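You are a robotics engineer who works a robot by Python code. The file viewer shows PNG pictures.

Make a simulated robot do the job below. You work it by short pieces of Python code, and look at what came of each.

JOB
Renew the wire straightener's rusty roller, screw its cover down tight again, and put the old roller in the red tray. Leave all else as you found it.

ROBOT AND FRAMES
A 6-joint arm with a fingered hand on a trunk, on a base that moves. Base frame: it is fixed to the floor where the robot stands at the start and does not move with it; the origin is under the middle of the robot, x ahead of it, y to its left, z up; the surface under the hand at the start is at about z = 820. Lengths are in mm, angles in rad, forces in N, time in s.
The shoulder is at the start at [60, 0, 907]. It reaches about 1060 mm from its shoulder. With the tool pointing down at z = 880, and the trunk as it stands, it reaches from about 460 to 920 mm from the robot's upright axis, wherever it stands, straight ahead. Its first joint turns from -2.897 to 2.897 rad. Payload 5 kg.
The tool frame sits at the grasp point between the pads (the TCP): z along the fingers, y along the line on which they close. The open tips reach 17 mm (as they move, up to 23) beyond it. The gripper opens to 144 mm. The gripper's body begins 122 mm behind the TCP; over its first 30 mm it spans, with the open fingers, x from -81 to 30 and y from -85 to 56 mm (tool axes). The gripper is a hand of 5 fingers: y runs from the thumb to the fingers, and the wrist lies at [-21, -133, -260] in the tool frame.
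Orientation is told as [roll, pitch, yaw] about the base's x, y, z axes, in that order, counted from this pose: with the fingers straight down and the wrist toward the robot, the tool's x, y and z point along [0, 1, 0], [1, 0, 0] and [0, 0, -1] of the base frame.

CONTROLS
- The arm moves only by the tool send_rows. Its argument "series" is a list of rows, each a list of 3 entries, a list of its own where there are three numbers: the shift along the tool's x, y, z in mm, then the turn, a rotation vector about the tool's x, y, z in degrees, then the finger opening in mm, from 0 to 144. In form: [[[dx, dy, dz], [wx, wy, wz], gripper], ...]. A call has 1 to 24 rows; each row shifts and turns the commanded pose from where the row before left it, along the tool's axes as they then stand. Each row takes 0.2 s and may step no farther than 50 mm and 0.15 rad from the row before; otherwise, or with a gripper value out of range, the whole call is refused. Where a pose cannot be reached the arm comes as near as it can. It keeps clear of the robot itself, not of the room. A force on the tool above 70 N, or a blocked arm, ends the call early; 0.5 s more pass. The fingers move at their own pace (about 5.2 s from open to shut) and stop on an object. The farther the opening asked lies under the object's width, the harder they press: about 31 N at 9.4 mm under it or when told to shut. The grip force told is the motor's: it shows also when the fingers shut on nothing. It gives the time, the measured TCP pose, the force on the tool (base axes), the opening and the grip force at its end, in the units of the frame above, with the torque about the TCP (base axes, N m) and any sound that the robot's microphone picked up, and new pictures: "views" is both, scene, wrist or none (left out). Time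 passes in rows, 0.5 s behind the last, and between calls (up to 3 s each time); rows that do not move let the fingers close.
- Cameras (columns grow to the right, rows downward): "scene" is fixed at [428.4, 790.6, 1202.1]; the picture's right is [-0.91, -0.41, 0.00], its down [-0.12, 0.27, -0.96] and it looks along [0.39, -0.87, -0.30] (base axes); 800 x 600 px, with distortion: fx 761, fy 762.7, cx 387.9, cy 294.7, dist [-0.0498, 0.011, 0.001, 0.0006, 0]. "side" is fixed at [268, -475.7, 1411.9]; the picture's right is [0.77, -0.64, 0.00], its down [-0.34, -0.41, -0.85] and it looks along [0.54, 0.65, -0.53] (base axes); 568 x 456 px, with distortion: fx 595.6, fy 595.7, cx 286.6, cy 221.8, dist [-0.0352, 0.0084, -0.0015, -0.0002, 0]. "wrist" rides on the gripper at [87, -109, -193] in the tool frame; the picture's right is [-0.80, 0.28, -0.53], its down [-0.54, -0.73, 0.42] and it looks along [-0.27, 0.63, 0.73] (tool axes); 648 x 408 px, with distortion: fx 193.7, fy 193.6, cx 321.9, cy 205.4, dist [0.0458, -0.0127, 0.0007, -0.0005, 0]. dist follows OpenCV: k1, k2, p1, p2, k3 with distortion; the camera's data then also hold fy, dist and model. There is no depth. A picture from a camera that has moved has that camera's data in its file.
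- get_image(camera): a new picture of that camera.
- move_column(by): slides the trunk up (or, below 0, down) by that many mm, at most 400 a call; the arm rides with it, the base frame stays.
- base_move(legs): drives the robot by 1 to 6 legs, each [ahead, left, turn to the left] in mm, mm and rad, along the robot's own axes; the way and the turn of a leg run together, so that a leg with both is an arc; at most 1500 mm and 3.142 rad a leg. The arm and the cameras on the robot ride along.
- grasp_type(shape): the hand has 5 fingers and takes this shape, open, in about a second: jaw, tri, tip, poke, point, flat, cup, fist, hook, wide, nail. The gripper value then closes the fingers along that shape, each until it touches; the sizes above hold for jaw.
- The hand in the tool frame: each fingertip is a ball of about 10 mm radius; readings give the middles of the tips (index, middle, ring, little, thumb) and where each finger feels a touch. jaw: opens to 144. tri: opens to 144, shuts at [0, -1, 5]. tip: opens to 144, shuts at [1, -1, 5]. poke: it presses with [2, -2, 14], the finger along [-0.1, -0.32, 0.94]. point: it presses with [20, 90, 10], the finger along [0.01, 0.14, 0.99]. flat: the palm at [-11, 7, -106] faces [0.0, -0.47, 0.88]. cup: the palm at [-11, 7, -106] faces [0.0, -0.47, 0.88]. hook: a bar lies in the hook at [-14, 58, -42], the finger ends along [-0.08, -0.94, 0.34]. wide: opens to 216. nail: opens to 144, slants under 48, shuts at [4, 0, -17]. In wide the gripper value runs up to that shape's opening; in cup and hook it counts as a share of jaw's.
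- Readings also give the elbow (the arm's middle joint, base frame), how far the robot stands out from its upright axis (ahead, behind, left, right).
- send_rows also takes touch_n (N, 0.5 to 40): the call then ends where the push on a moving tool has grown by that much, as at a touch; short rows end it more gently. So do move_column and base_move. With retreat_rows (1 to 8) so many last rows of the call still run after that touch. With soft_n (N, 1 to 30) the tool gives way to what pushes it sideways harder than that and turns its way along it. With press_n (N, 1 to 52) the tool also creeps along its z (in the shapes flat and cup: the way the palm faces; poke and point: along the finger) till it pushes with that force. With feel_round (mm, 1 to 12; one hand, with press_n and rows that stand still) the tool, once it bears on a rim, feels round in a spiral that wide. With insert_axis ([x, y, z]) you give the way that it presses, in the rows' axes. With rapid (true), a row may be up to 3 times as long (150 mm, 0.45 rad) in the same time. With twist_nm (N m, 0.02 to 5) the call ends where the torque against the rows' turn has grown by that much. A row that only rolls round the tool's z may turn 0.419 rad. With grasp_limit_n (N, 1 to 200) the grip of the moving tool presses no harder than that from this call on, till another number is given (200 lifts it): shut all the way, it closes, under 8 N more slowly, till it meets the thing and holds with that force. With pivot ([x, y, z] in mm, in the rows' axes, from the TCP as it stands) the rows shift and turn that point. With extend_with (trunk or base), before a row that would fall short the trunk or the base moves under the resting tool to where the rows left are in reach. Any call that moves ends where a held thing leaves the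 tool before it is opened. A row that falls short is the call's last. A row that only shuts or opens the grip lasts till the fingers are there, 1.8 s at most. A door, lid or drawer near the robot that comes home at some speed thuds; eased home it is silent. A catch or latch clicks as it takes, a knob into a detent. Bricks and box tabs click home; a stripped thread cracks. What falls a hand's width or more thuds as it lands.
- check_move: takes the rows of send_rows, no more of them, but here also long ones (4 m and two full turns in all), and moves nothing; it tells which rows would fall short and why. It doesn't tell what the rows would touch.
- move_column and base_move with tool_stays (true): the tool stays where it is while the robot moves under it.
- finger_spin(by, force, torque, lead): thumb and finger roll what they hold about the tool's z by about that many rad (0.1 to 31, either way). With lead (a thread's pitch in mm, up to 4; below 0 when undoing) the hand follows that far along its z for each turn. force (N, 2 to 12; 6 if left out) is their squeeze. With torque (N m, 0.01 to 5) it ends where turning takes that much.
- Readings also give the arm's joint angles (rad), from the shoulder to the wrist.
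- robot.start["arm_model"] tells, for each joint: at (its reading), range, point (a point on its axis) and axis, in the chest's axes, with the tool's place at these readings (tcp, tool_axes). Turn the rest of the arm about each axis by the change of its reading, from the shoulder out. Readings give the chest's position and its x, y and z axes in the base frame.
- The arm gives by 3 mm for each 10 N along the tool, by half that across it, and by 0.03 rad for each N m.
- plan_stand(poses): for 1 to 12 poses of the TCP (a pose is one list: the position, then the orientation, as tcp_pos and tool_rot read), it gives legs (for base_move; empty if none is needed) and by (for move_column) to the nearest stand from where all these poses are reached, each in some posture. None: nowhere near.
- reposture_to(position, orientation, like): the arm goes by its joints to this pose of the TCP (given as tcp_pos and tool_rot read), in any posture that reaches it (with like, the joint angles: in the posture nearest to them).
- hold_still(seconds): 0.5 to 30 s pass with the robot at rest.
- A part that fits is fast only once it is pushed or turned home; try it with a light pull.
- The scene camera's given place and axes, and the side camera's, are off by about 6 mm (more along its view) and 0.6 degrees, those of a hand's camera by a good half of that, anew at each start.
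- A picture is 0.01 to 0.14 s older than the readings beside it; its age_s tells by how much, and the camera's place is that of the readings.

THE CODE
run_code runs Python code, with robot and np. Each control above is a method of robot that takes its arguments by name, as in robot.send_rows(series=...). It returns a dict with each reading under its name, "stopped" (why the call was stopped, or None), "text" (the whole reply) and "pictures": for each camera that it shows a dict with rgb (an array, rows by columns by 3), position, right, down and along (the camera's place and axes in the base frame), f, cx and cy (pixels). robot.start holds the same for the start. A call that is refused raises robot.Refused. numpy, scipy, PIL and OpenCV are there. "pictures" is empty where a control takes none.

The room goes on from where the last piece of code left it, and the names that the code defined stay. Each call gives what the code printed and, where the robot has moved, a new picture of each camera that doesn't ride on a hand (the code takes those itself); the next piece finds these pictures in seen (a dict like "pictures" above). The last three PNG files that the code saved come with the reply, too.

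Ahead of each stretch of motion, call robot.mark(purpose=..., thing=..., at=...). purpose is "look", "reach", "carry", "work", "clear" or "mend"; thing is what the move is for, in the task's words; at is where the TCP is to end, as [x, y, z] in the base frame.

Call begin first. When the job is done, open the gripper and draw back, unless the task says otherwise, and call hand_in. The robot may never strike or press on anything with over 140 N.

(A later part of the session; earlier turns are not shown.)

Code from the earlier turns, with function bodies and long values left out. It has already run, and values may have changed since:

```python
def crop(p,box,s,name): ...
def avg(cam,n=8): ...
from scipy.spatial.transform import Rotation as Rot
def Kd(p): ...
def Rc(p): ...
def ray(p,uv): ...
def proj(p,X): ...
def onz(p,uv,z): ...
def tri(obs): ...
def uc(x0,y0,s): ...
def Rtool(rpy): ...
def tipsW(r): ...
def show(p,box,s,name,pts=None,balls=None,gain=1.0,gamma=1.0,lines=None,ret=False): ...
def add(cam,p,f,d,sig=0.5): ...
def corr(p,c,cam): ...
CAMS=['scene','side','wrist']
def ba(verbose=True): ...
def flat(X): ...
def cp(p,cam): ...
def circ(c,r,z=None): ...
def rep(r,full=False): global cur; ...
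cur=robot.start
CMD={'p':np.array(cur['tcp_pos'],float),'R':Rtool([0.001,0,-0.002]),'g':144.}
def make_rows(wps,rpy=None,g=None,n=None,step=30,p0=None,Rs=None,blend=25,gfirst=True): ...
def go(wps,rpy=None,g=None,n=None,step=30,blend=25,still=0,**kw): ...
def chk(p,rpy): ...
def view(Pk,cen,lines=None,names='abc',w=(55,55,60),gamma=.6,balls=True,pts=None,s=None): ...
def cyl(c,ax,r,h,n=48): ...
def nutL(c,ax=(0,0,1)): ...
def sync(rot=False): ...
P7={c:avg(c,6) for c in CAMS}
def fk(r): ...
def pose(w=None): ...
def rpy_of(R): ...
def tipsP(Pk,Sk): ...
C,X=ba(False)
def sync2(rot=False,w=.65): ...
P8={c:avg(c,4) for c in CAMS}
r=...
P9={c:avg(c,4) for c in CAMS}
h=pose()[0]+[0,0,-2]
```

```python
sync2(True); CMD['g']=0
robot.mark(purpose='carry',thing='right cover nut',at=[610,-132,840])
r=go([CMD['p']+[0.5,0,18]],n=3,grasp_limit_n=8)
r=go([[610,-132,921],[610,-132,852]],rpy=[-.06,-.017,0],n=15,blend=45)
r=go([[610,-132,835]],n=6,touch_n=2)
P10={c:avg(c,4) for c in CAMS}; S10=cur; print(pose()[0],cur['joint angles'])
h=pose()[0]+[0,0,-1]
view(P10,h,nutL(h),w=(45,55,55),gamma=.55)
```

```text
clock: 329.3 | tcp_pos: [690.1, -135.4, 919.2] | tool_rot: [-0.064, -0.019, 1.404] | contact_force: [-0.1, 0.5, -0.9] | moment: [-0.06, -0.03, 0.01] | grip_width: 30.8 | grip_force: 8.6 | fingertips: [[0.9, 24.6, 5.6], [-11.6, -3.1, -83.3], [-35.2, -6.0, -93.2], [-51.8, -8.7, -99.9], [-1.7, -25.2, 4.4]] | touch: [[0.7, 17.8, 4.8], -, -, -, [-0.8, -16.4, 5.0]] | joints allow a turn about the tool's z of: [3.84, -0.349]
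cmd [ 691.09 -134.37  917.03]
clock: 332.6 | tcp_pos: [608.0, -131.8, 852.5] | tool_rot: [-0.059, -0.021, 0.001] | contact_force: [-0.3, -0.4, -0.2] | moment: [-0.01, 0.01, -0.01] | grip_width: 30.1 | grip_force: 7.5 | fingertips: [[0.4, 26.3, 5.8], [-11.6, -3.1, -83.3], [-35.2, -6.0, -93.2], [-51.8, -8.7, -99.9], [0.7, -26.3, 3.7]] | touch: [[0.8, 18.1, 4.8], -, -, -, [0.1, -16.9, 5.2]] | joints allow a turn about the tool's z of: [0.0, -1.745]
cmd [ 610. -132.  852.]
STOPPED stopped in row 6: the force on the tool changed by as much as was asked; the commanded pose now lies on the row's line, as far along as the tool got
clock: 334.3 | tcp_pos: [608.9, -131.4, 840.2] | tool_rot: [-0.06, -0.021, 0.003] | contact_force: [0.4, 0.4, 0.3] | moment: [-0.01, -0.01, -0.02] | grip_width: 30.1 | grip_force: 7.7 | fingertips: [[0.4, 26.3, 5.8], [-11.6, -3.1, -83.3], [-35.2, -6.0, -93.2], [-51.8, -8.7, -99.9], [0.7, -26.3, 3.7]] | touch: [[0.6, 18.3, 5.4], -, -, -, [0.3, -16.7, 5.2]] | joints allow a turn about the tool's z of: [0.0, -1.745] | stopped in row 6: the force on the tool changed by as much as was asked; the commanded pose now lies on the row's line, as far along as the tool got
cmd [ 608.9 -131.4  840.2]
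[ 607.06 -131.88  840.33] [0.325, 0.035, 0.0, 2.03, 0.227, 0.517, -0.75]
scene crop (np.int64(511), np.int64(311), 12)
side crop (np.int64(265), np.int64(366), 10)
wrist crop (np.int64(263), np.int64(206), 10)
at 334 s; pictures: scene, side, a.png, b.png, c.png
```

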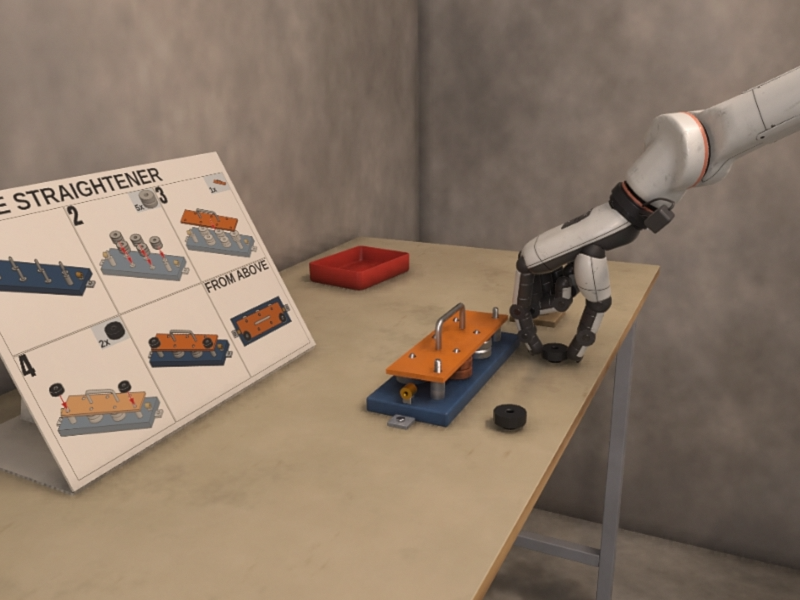

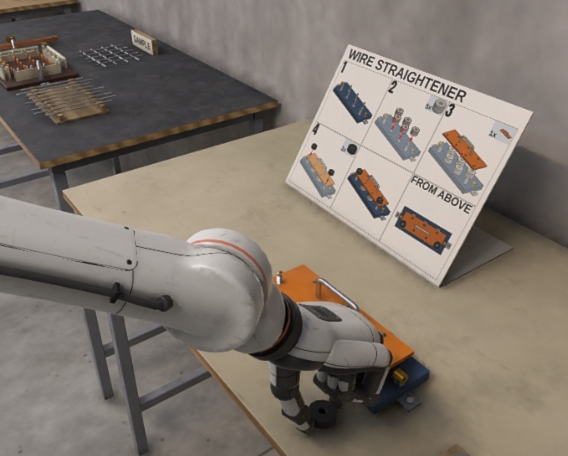

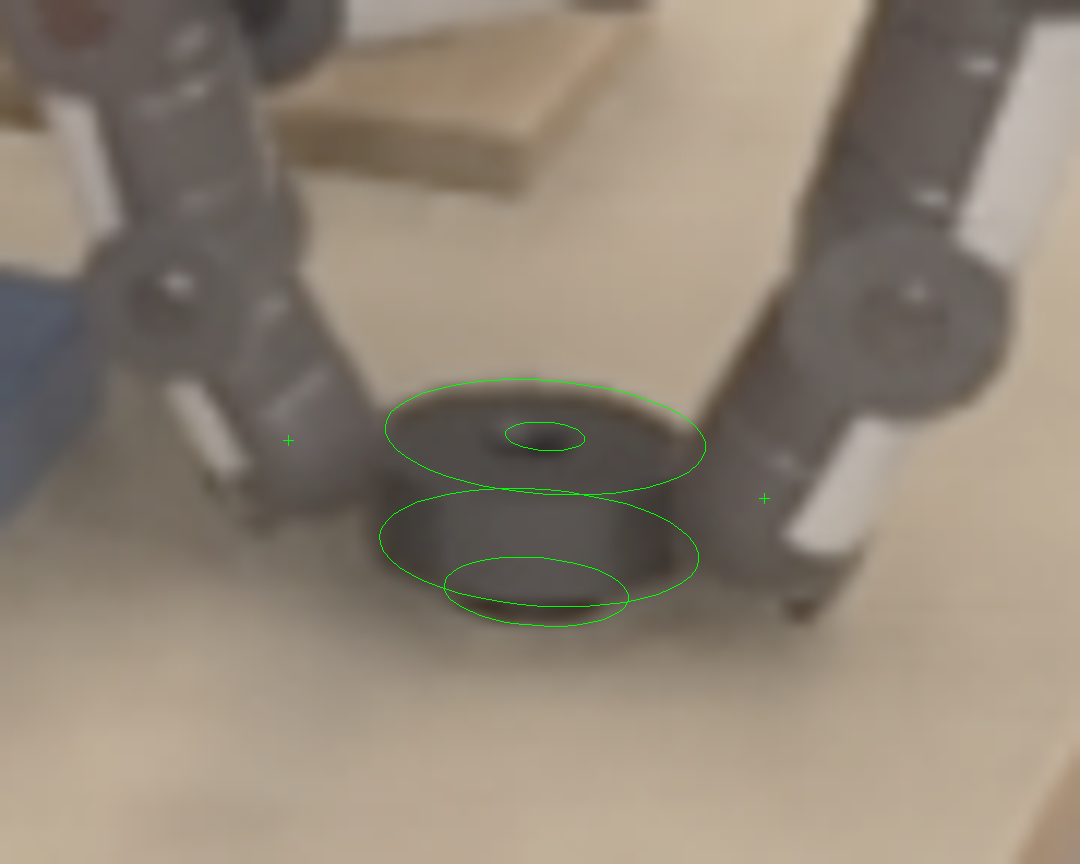

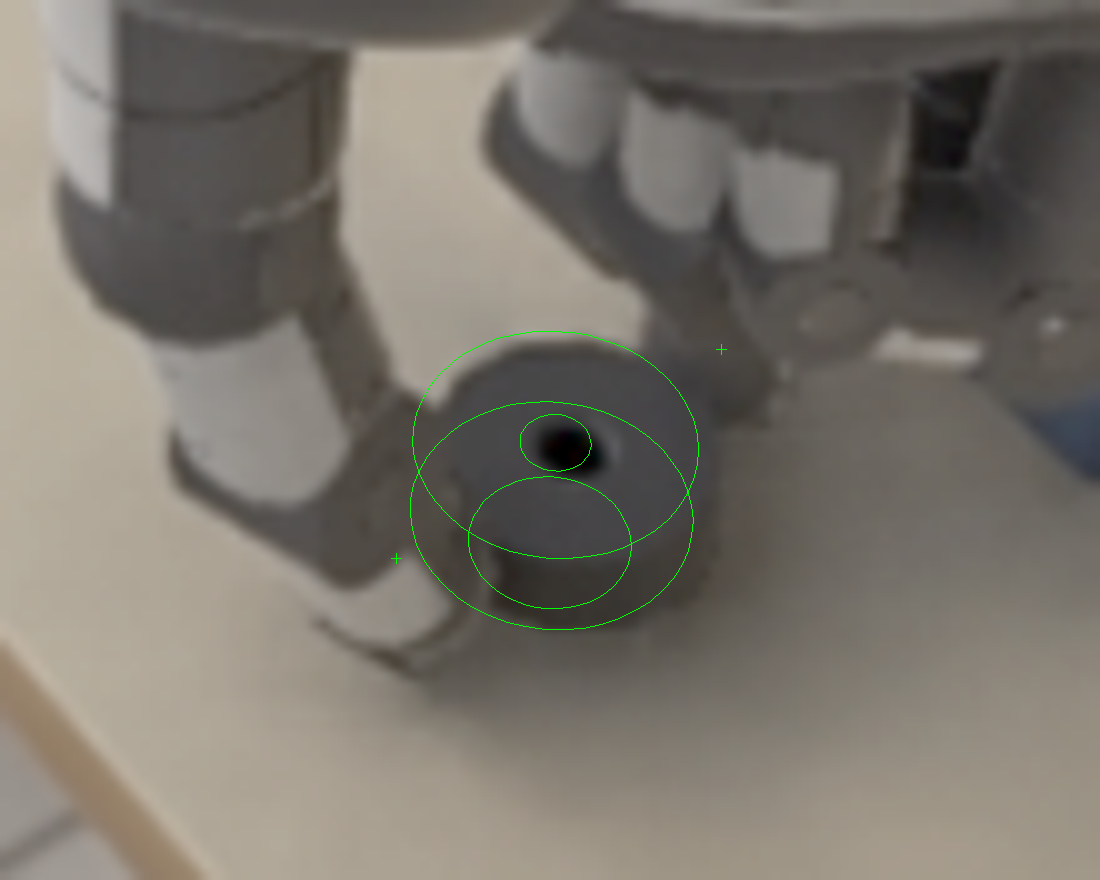

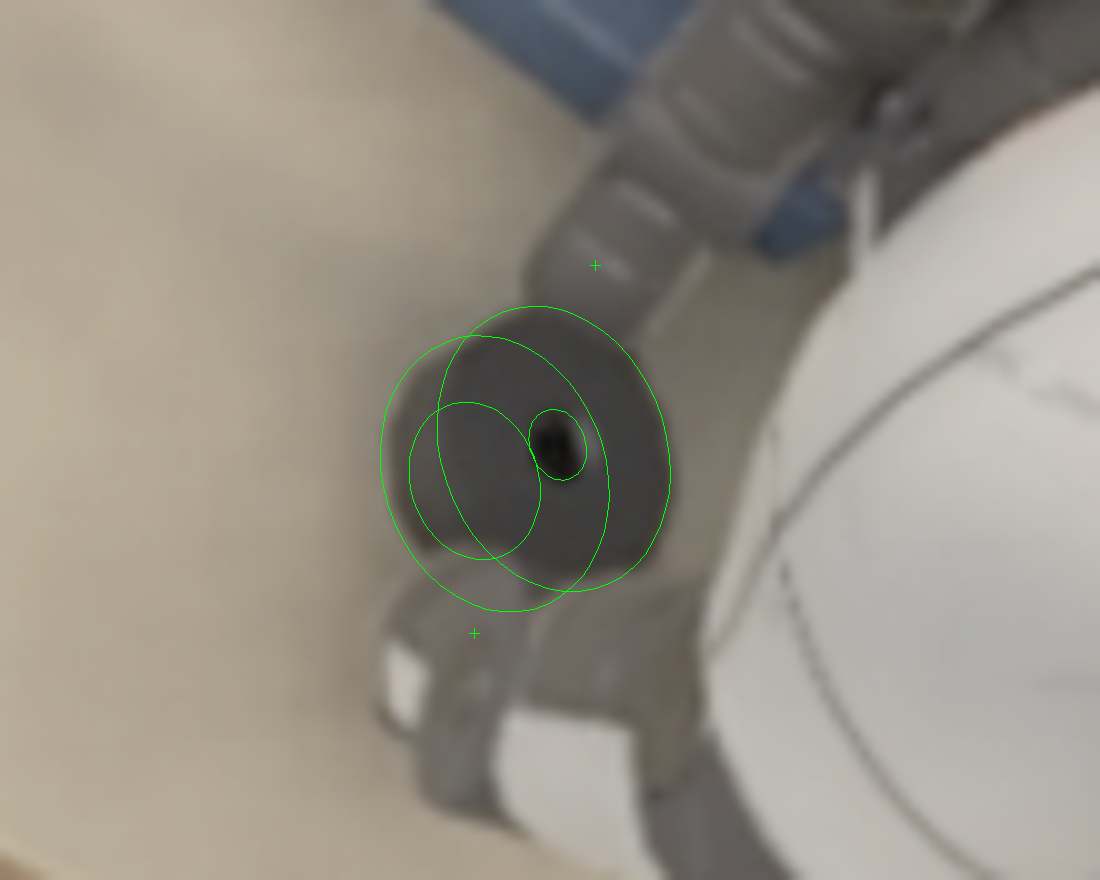

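```python
sync2(True)
robot.mark(purpose='clear',thing='right cover nut',at=[608,-132,840])
r=go([CMD['p']],g=50,n=1)
robot.mark(purpose='reach',thing='cover handle',at=[719,-35,908])
r=go([[608,-132,935],[665,-82,955]],rpy=[0,0,-.02],n=9,blend=55)
r=rep(robot.grasp_type(shape='tri'))
CMD['g']=144
P11={c:avg(c,6) for c in CAMS}; S11=cur; print(pose()[0])
show(cp(P11['scene'],'scene'),(380,290,580,440),7,'a.png',gamma=.7)
show(cp(P11['wrist'],'wrist'),(150,100,400,300),5,'c.png',gamma=.7)
```

```text
clock: 336.0 | tcp_pos: [609.0, -131.5, 840.1] | tool_rot: [-0.06, -0.021, 0.003] | contact_force: [-0.1, 0.8, 0.0] | mean force: [0.05, 0.04, 0.08] | moment: [-0.01, 0.02, -0.01] | grip_width: 49.6 | grip_force: 0.0 | fingertips: [[0.0, 34.0, 6.9], [-12.9, -5.9, -67.1], [-35.4, -8.8, -81.4], [-51.7, -13.3, -88.4], [0.2, -36.9, 3.2]] | joints allow a turn about the tool's z of: [0.0, -1.745]
cmd [ 607.71 -131.71  840.29]
clock: 338.4 | tcp_pos: [666.5, -81.9, 955.4] | tool_rot: [-0.002, -0.002, -0.016] | contact_force: [0.6, 0.4, 0.6] | moment: [0.01, -0.03, -0.02] | grip_width: 49.5 | grip_force: 0.1 | fingertips: [[0.0, 34.0, 6.9], [-12.9, -5.9, -67.1], [-35.7, -10.0, -78.9], [-51.6, -12.6, -87.7], [0.2, -36.9, 3.2]] | joints allow a turn about the tool's z of: [2.094, -1.745]
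cmd [665. -82. 955.]
clock: 339.2 | tcp_pos: [666.4, -82.1, 955.4] | tool_rot: [-0.002, -0.003, -0.016] | contact_force: [0.6, -0.2, -0.2] | moment: [-0.01, 0.01, -0.01] | grip_width: 135.0 | grip_force: 0.1 | fingertips: [[12.0, 80.3, 4.9], [-14.3, 75.8, 5.9], [-35.7, -10.0, -78.9], [-51.6, -12.6, -87.7], [0.7, -82.1, 2.5]]
[665.71 -82.42 955.4 ]
at 353 s; pictures: scene, side, a.png, c.png
```

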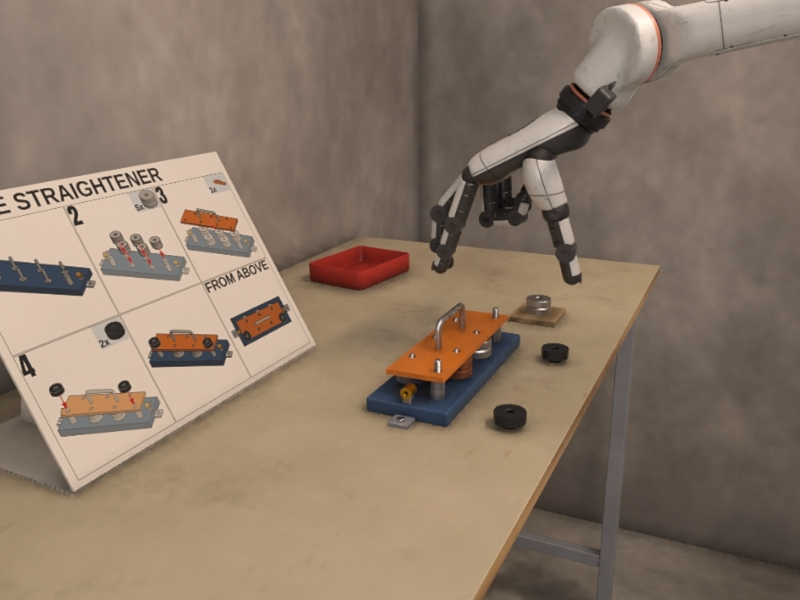

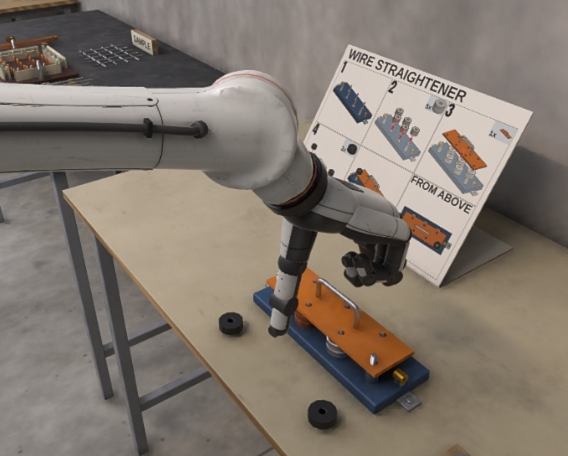

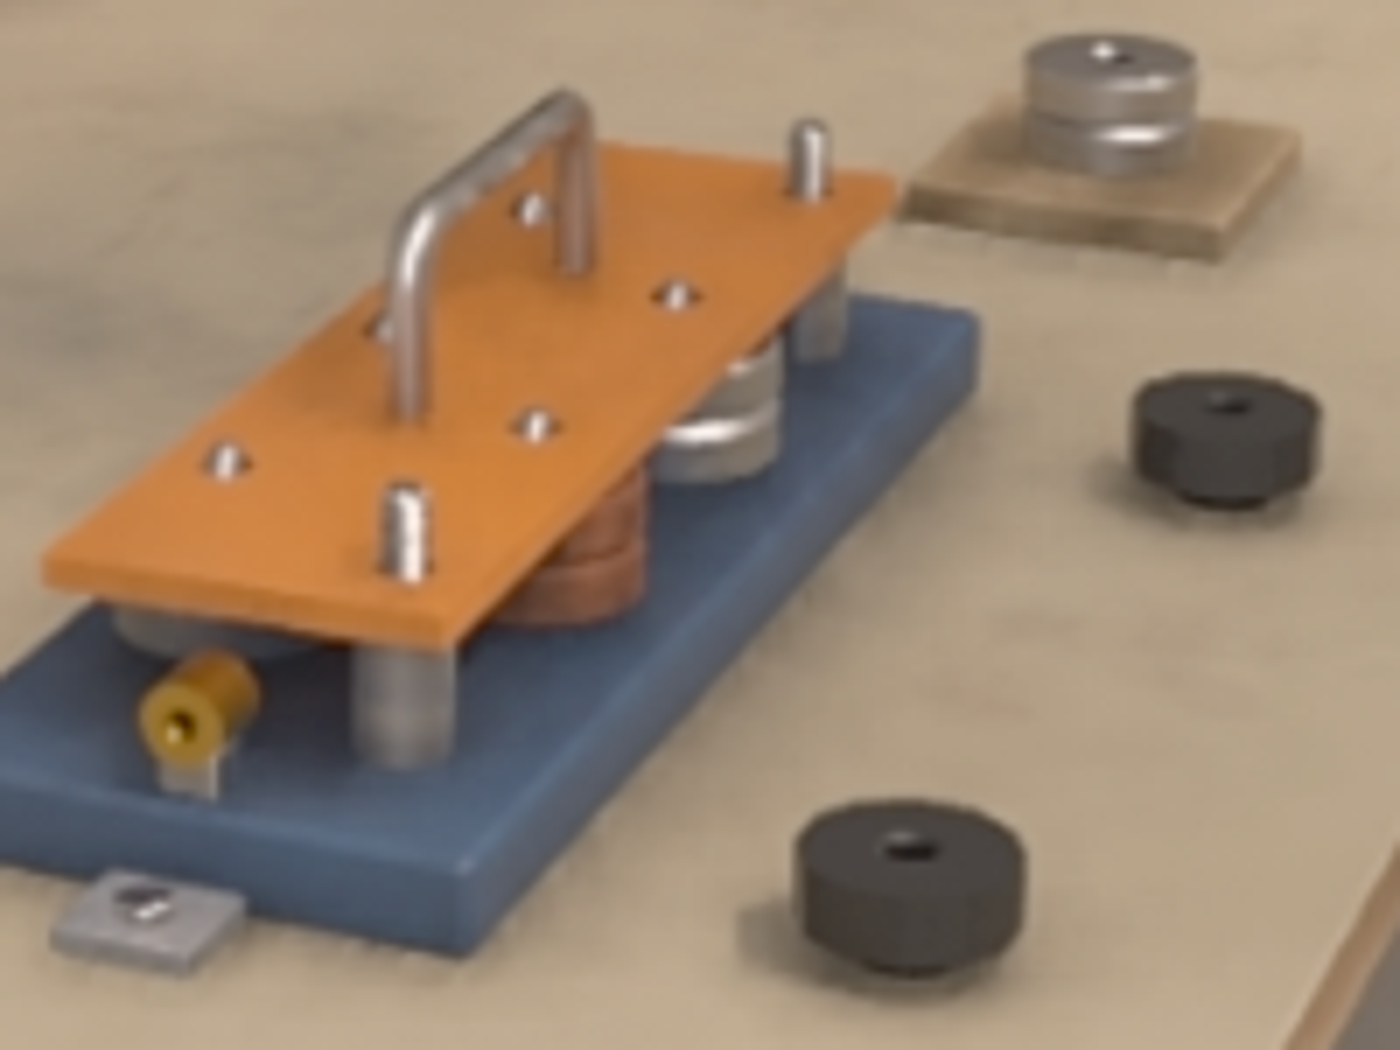

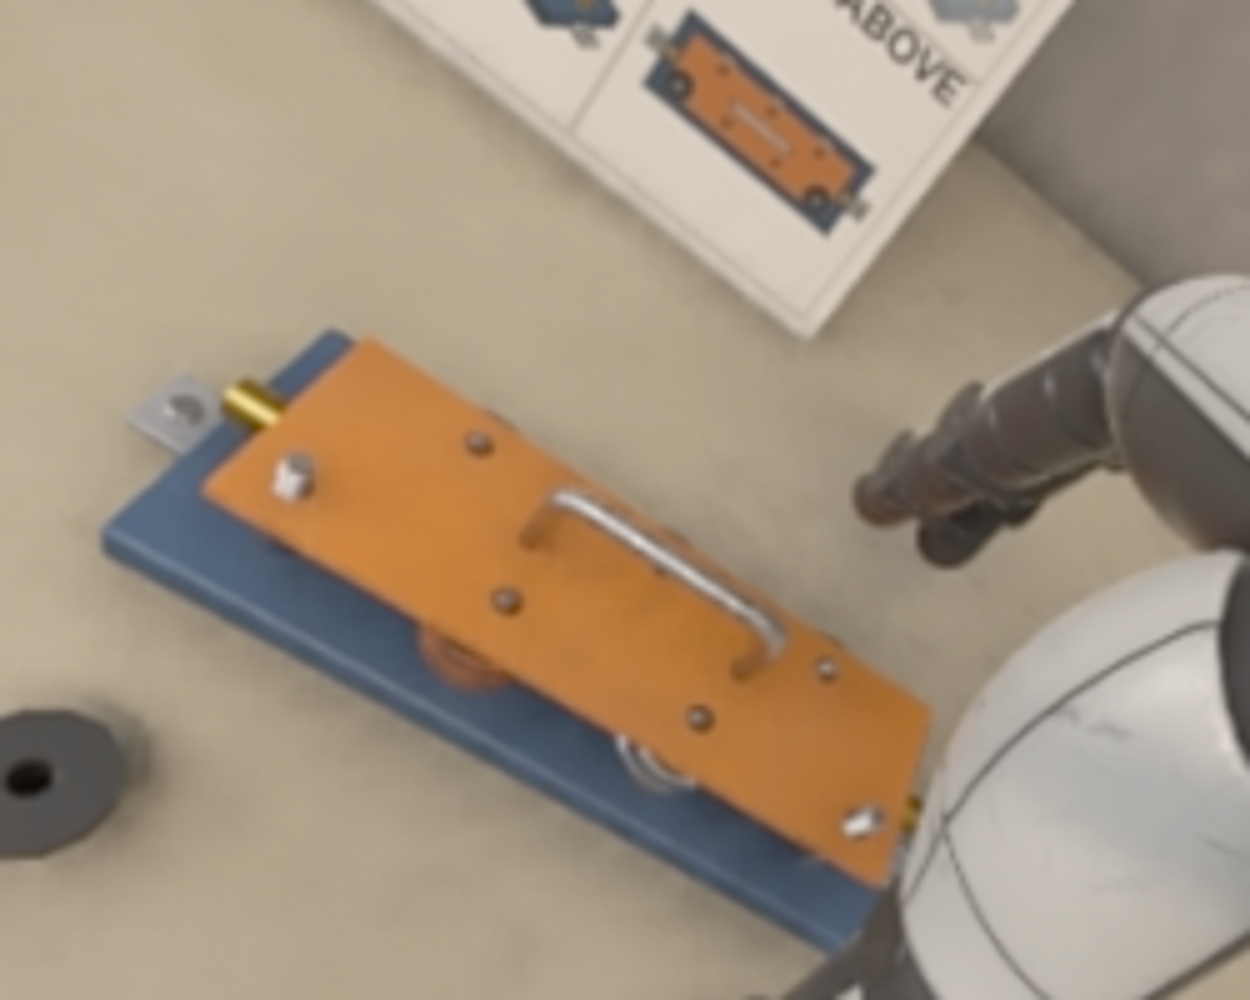

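```python
add('wrist',P11['wrist'],uc(150,100,5),{'pNL':(507,601),'pFL':(479,443),'pFR':(826,669),'pNR':(700,719),'cFL':(371,336),'cNL':(201,486),'cFR':(932,710),'cNR':(886,888),'tb1':(128,415),'tb2':(184,372),'BBR':(808,334),'G6':(804,311),'G5':(571,130)},.7)
C,X=ba(False)
for k in X:
    if k[0] in 'cnp': print(k,X[k])
Q={c:cp(P11[c],c) for c in CAMS}
s_=uc(380,290,7); w_=uc(150,100,5)
print('hLb',tri([(Q['scene'],s_(409,418)),(Q['wrist'],w_(533,538))]))
print('hRb',tri([(Q['scene'],s_(574,268)),(Q['wrist'],w_(744,668))]))
dv=X['nL']-X['nR']; YAW=-np.arctan2(dv[0],dv[1]); dv2=X['pFL']-X['pFR']; print(YAW,-np.arctan2(dv2[0],dv2[1]))
ex=np.array([np.cos(YAW),np.sin(YAW),0]); ey=np.array([-np.sin(YAW),np.cos(YAW),0]); ez=np.array([0,0,1.])
cc=np.mean([X[k] for k in ['cFL','cFR','cNL','cNR']],0); print('cover centre',cc)
H=np.array([719.8,-35,903.5])
L=[np.array([H+40*ey-35*ez,H+40*ey,H-40*ey,H-40*ey-35*ez]),circ(X['nL'],4,883),circ(X['nR'],4,883)]
view(P11,H-[0,0,20],L,w=(80,80,90),gamma=.7,balls=False)
```

```text
cFL [758.38  80.03 868.44]
cFR [ 747.29 -153.3   868.6 ]
cNL [686.66  83.42 868.45]
cNR [ 677.88 -150.88  868.54]
nL [700.15  66.45 887.26]
nR [ 691.83 -135.19  887.31]
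pFL [744.33  34.44 868.67]
pFM [741.56 -35.6  868.63]
pFR [ 738.07 -106.55  868.78]
pNL [700.6    0.96 868.8 ]
pNR [697.51 -69.67 868.73]
hLb (array([722.52,   4.33, 869.  ]), [0.2, 0.2])
hRb (array([719.87, -76.64, 869.51]), [0.2, 0.2])
-0.04120940033460922 -0.0444292004928809
cover centre [717.55 -35.18 868.51]
scene crop (np.int64(371), np.int64(264), 6)
side crop (np.int64(256), np.int64(239), 6)
wrist crop (np.int64(190), np.int64(146), 6)
at 353 s; pictures: a.png, b.png, c.png
```

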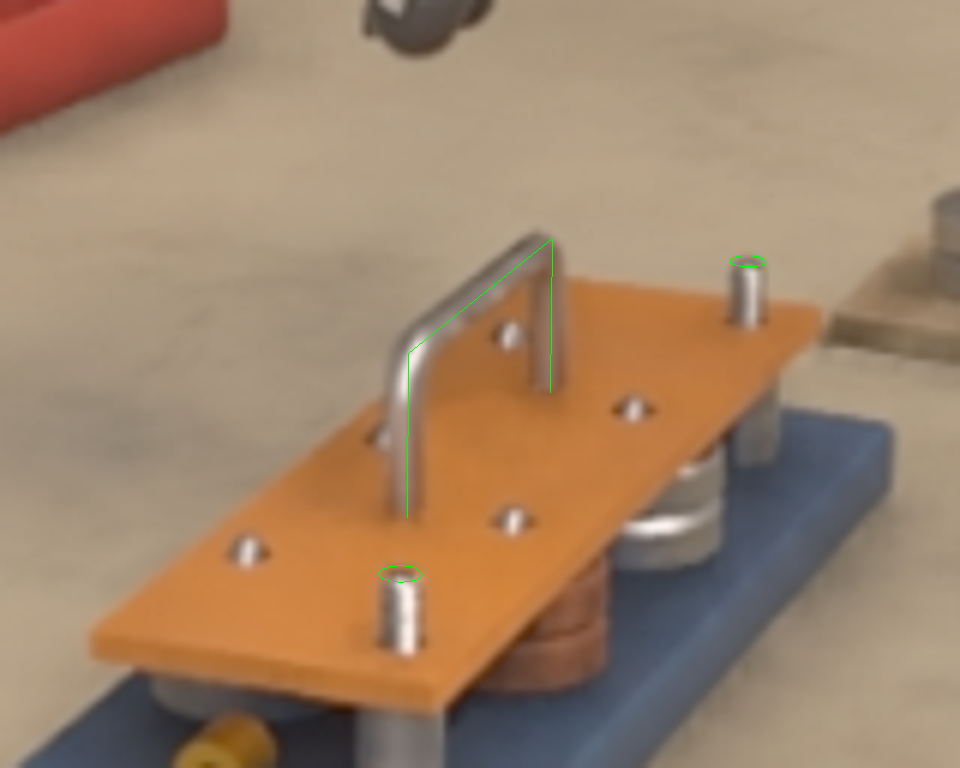

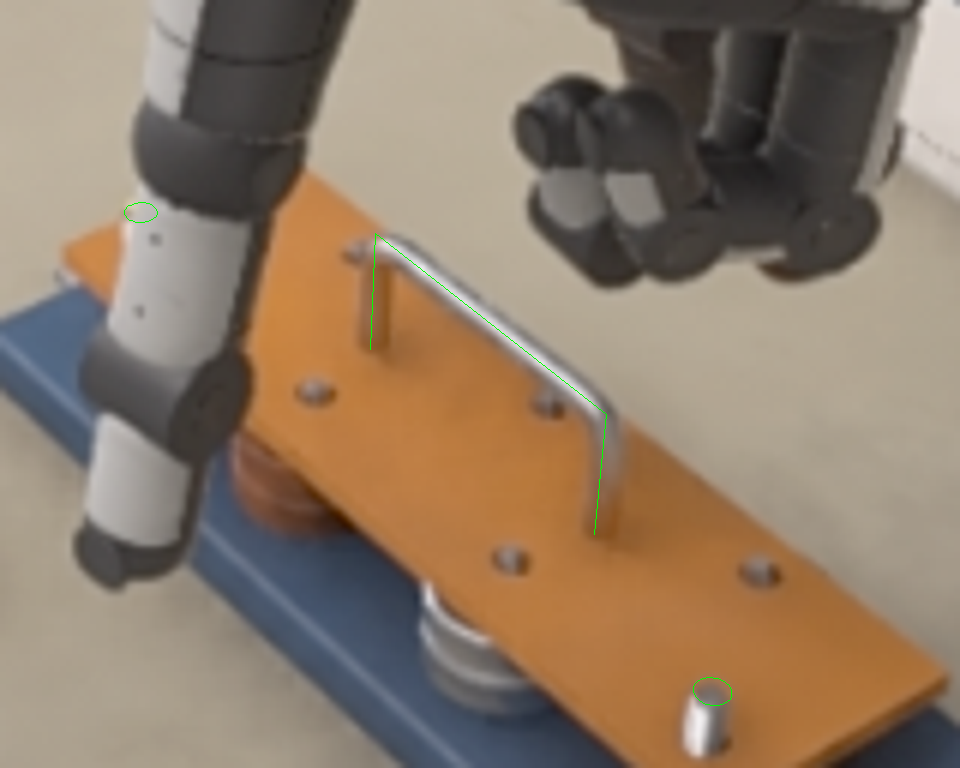

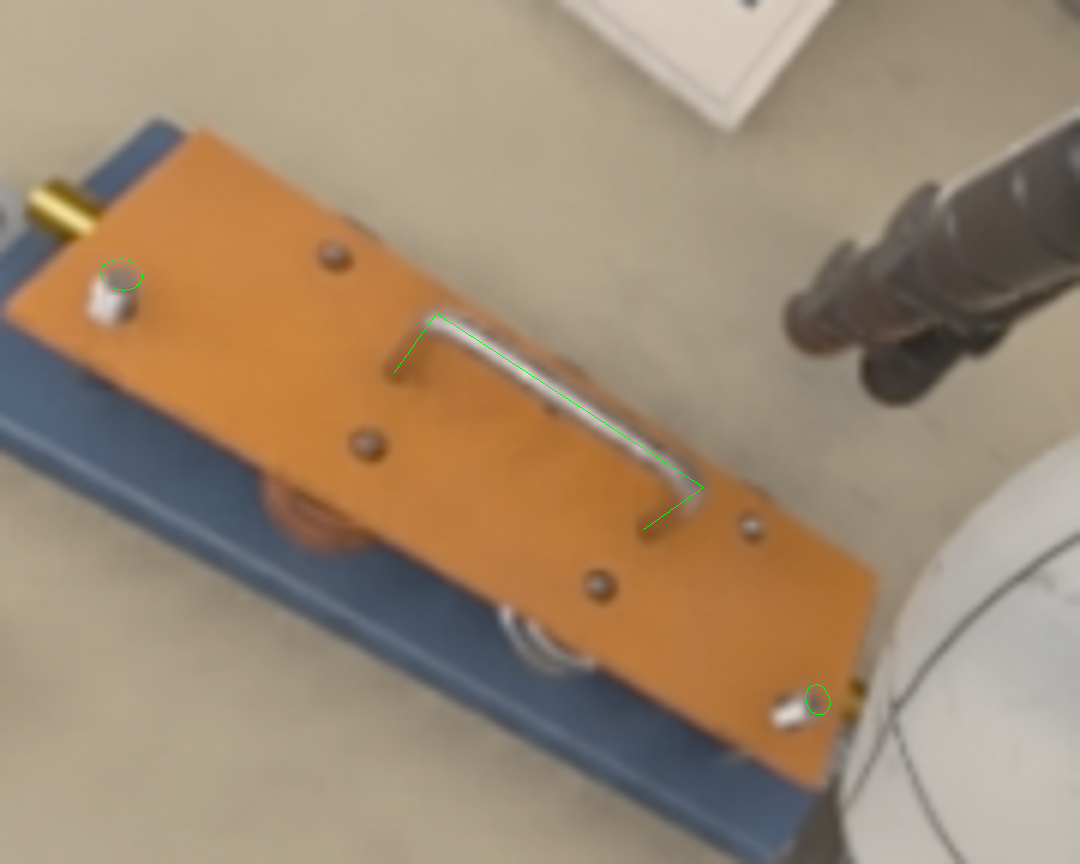

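```python
YAW=-0.043; ex=np.array([np.cos(YAW),np.sin(YAW),0]); ey=np.array([-np.sin(YAW),np.cos(YAW),0])
H=np.array([720.2,-35.5,903.5])
CMD['p']=0.5*CMD['p']+0.5*np.array([666,-82.3,955.4])
r=go([[719.8,-35,950],[719.8,-35,907.3]],rpy=[0,0,YAW-.002],g=28,n=18,blend=40)
P12={c:avg(c,3) for c in CAMS}; S12=cur; print(pose()[0],rpy_of(pose()[1]).round(3).tolist())
view(P12,H,[np.array([H+40*ey-35*ez,H+40*ey,H-40*ey,H-40*ey-35*ez])],w=(50,60,60),gamma=.6)
```

```text
clock: 359.1 | tcp_pos: [723.1, -34.7, 907.2] | tool_rot: [0.0, -0.001, -0.046] | contact_force: [0.0, -0.5, 0.3] | moment: [-0.03, 0.0, 0.04] | grip_width: 29.1 | grip_force: 0.1 | fingertips: [[11.4, 23.6, 4.8], [-12.3, 23.9, 5.0], [-37.1, -9.6, -78.1], [-52.4, -11.8, -87.6], [0.7, -24.3, 3.6]] | joints allow a turn about the tool's z of: [1.92, -1.745]
cmd [719.8 -35.  907.3]
[722.11 -35.4  906.61] [0.002, -0.001, -0.047]
scene crop (np.int64(401), np.int64(272), 11)
side crop (np.int64(277), np.int64(244), 9)
wrist crop (np.int64(257), np.int64(204), 9)
at 359 s; pictures: scene, side, a.png, b.png, c.png
```

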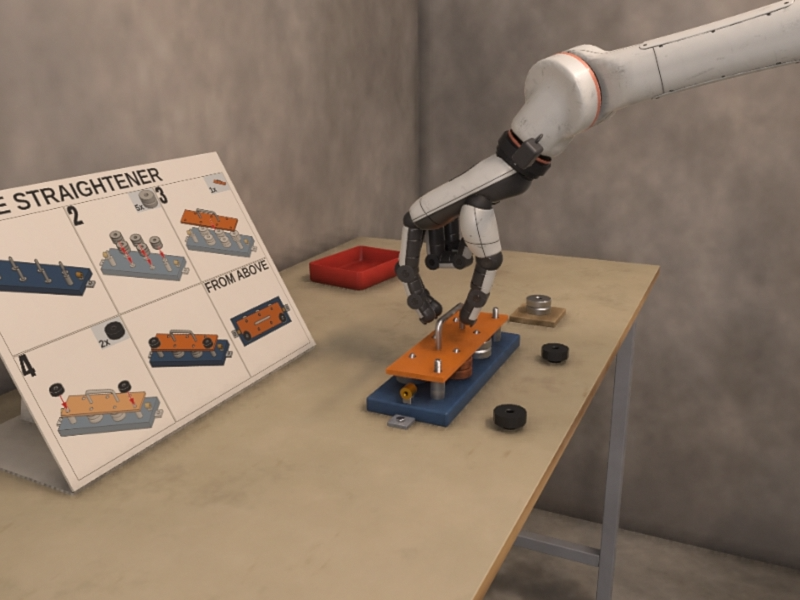

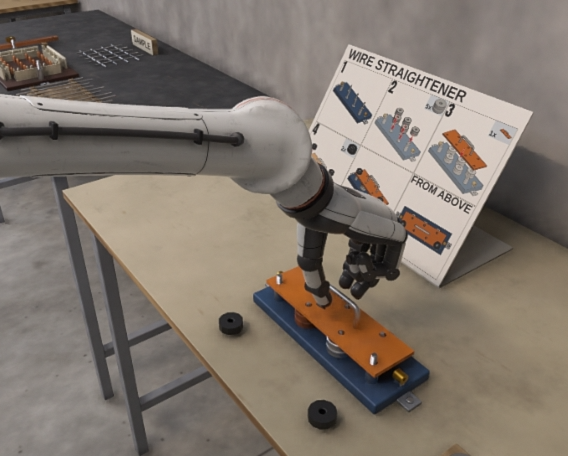

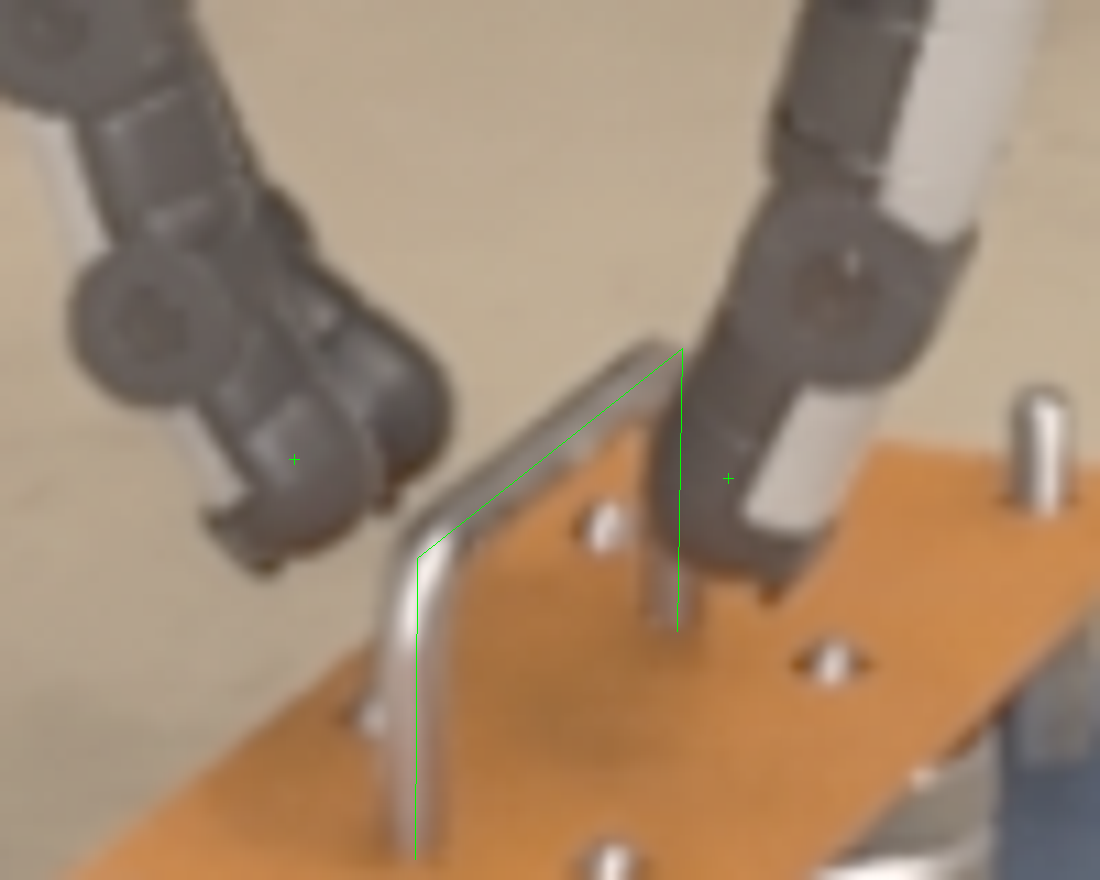

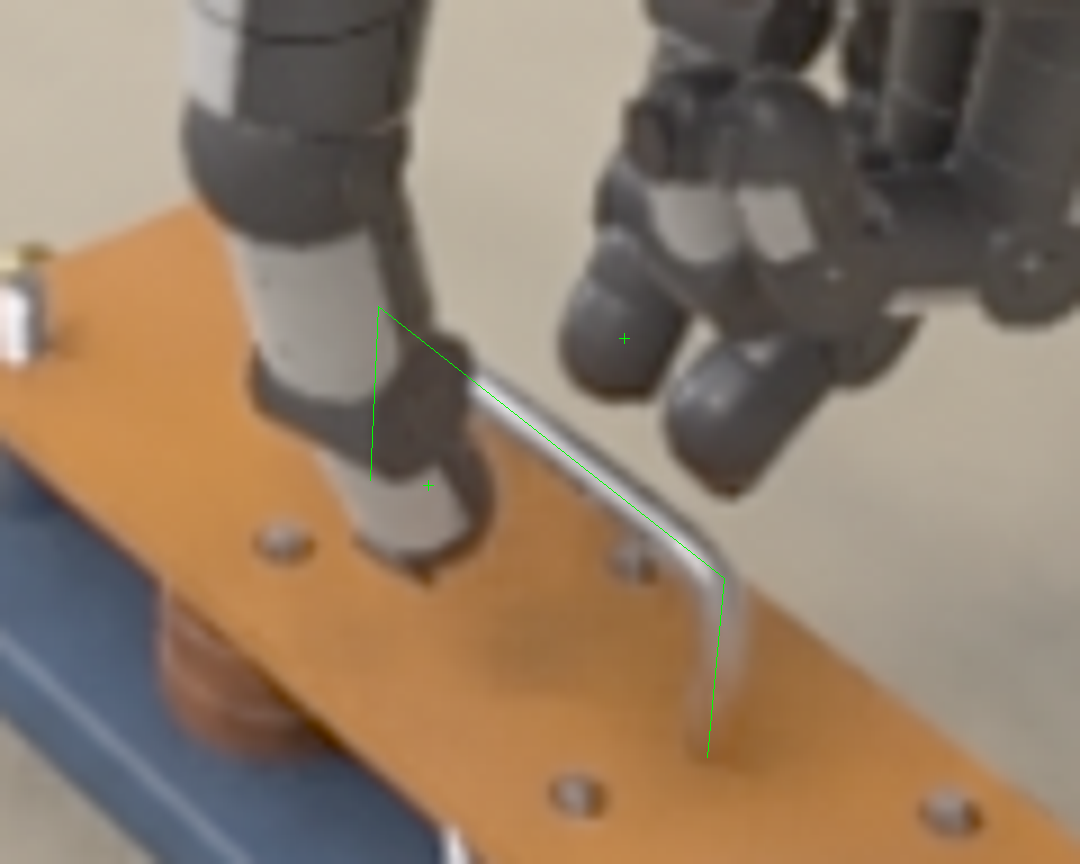

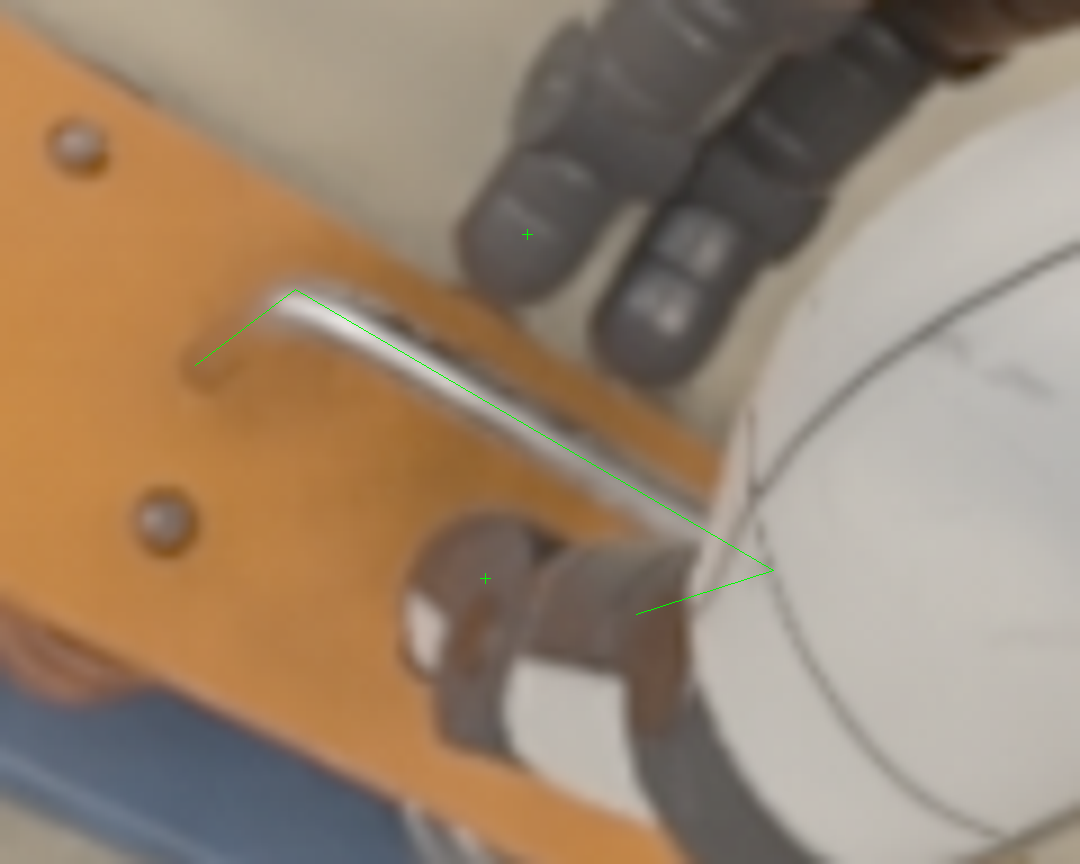

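```python
r=go([CMD['p']+[-2,0,0.7]],g=0,n=2,still=6,grasp_limit_n=22)
P13={c:avg(c,3) for c in CAMS}; S13=cur; print(pose()[0],rpy_of(pose()[1]).round(3).tolist())
view(P13,H,[np.array([H+40*ey-35*ez,H+40*ey,H-40*ey,H-40*ey-35*ez])],w=(50,60,60),gamma=.6)
```

```text
clock: 361.2 | tcp_pos: [719.8, -34.4, 906.1] | tool_rot: [0.0, -0.003, -0.046] | contact_force: [2.3, 1.3, -0.5] | mean force: [1.93, -0.06, -0.12] | moment: [0.04, 0.01, -0.03] | grip_width: 4.7 | grip_force: 21.9 | fingertips: [[11.7, 10.5, 6.0], [-11.4, 11.9, 4.5], [-35.5, -10.5, -85.5], [-50.9, -10.0, -94.9], [0.5, -11.6, 3.3]] | touch: [[12.0, 4.2, 5.0], [-11.4, 4.0, 3.9], -, -, [-0.2, -4.0, 3.5]] | joints allow a turn about the tool's z of: [1.92, -1.745]
cmd [717.8 -35.  908. ]
[720.27 -34.36 904.35] [0.003, -0.003, -0.046]
scene crop (np.int64(401), np.int64(272), 11)
side crop (np.int64(277), np.int64(244), 9)
wrist crop (np.int64(259), np.int64(203), 9)
at 361 s; pictures: scene, side, a.png, b.png, c.png
```

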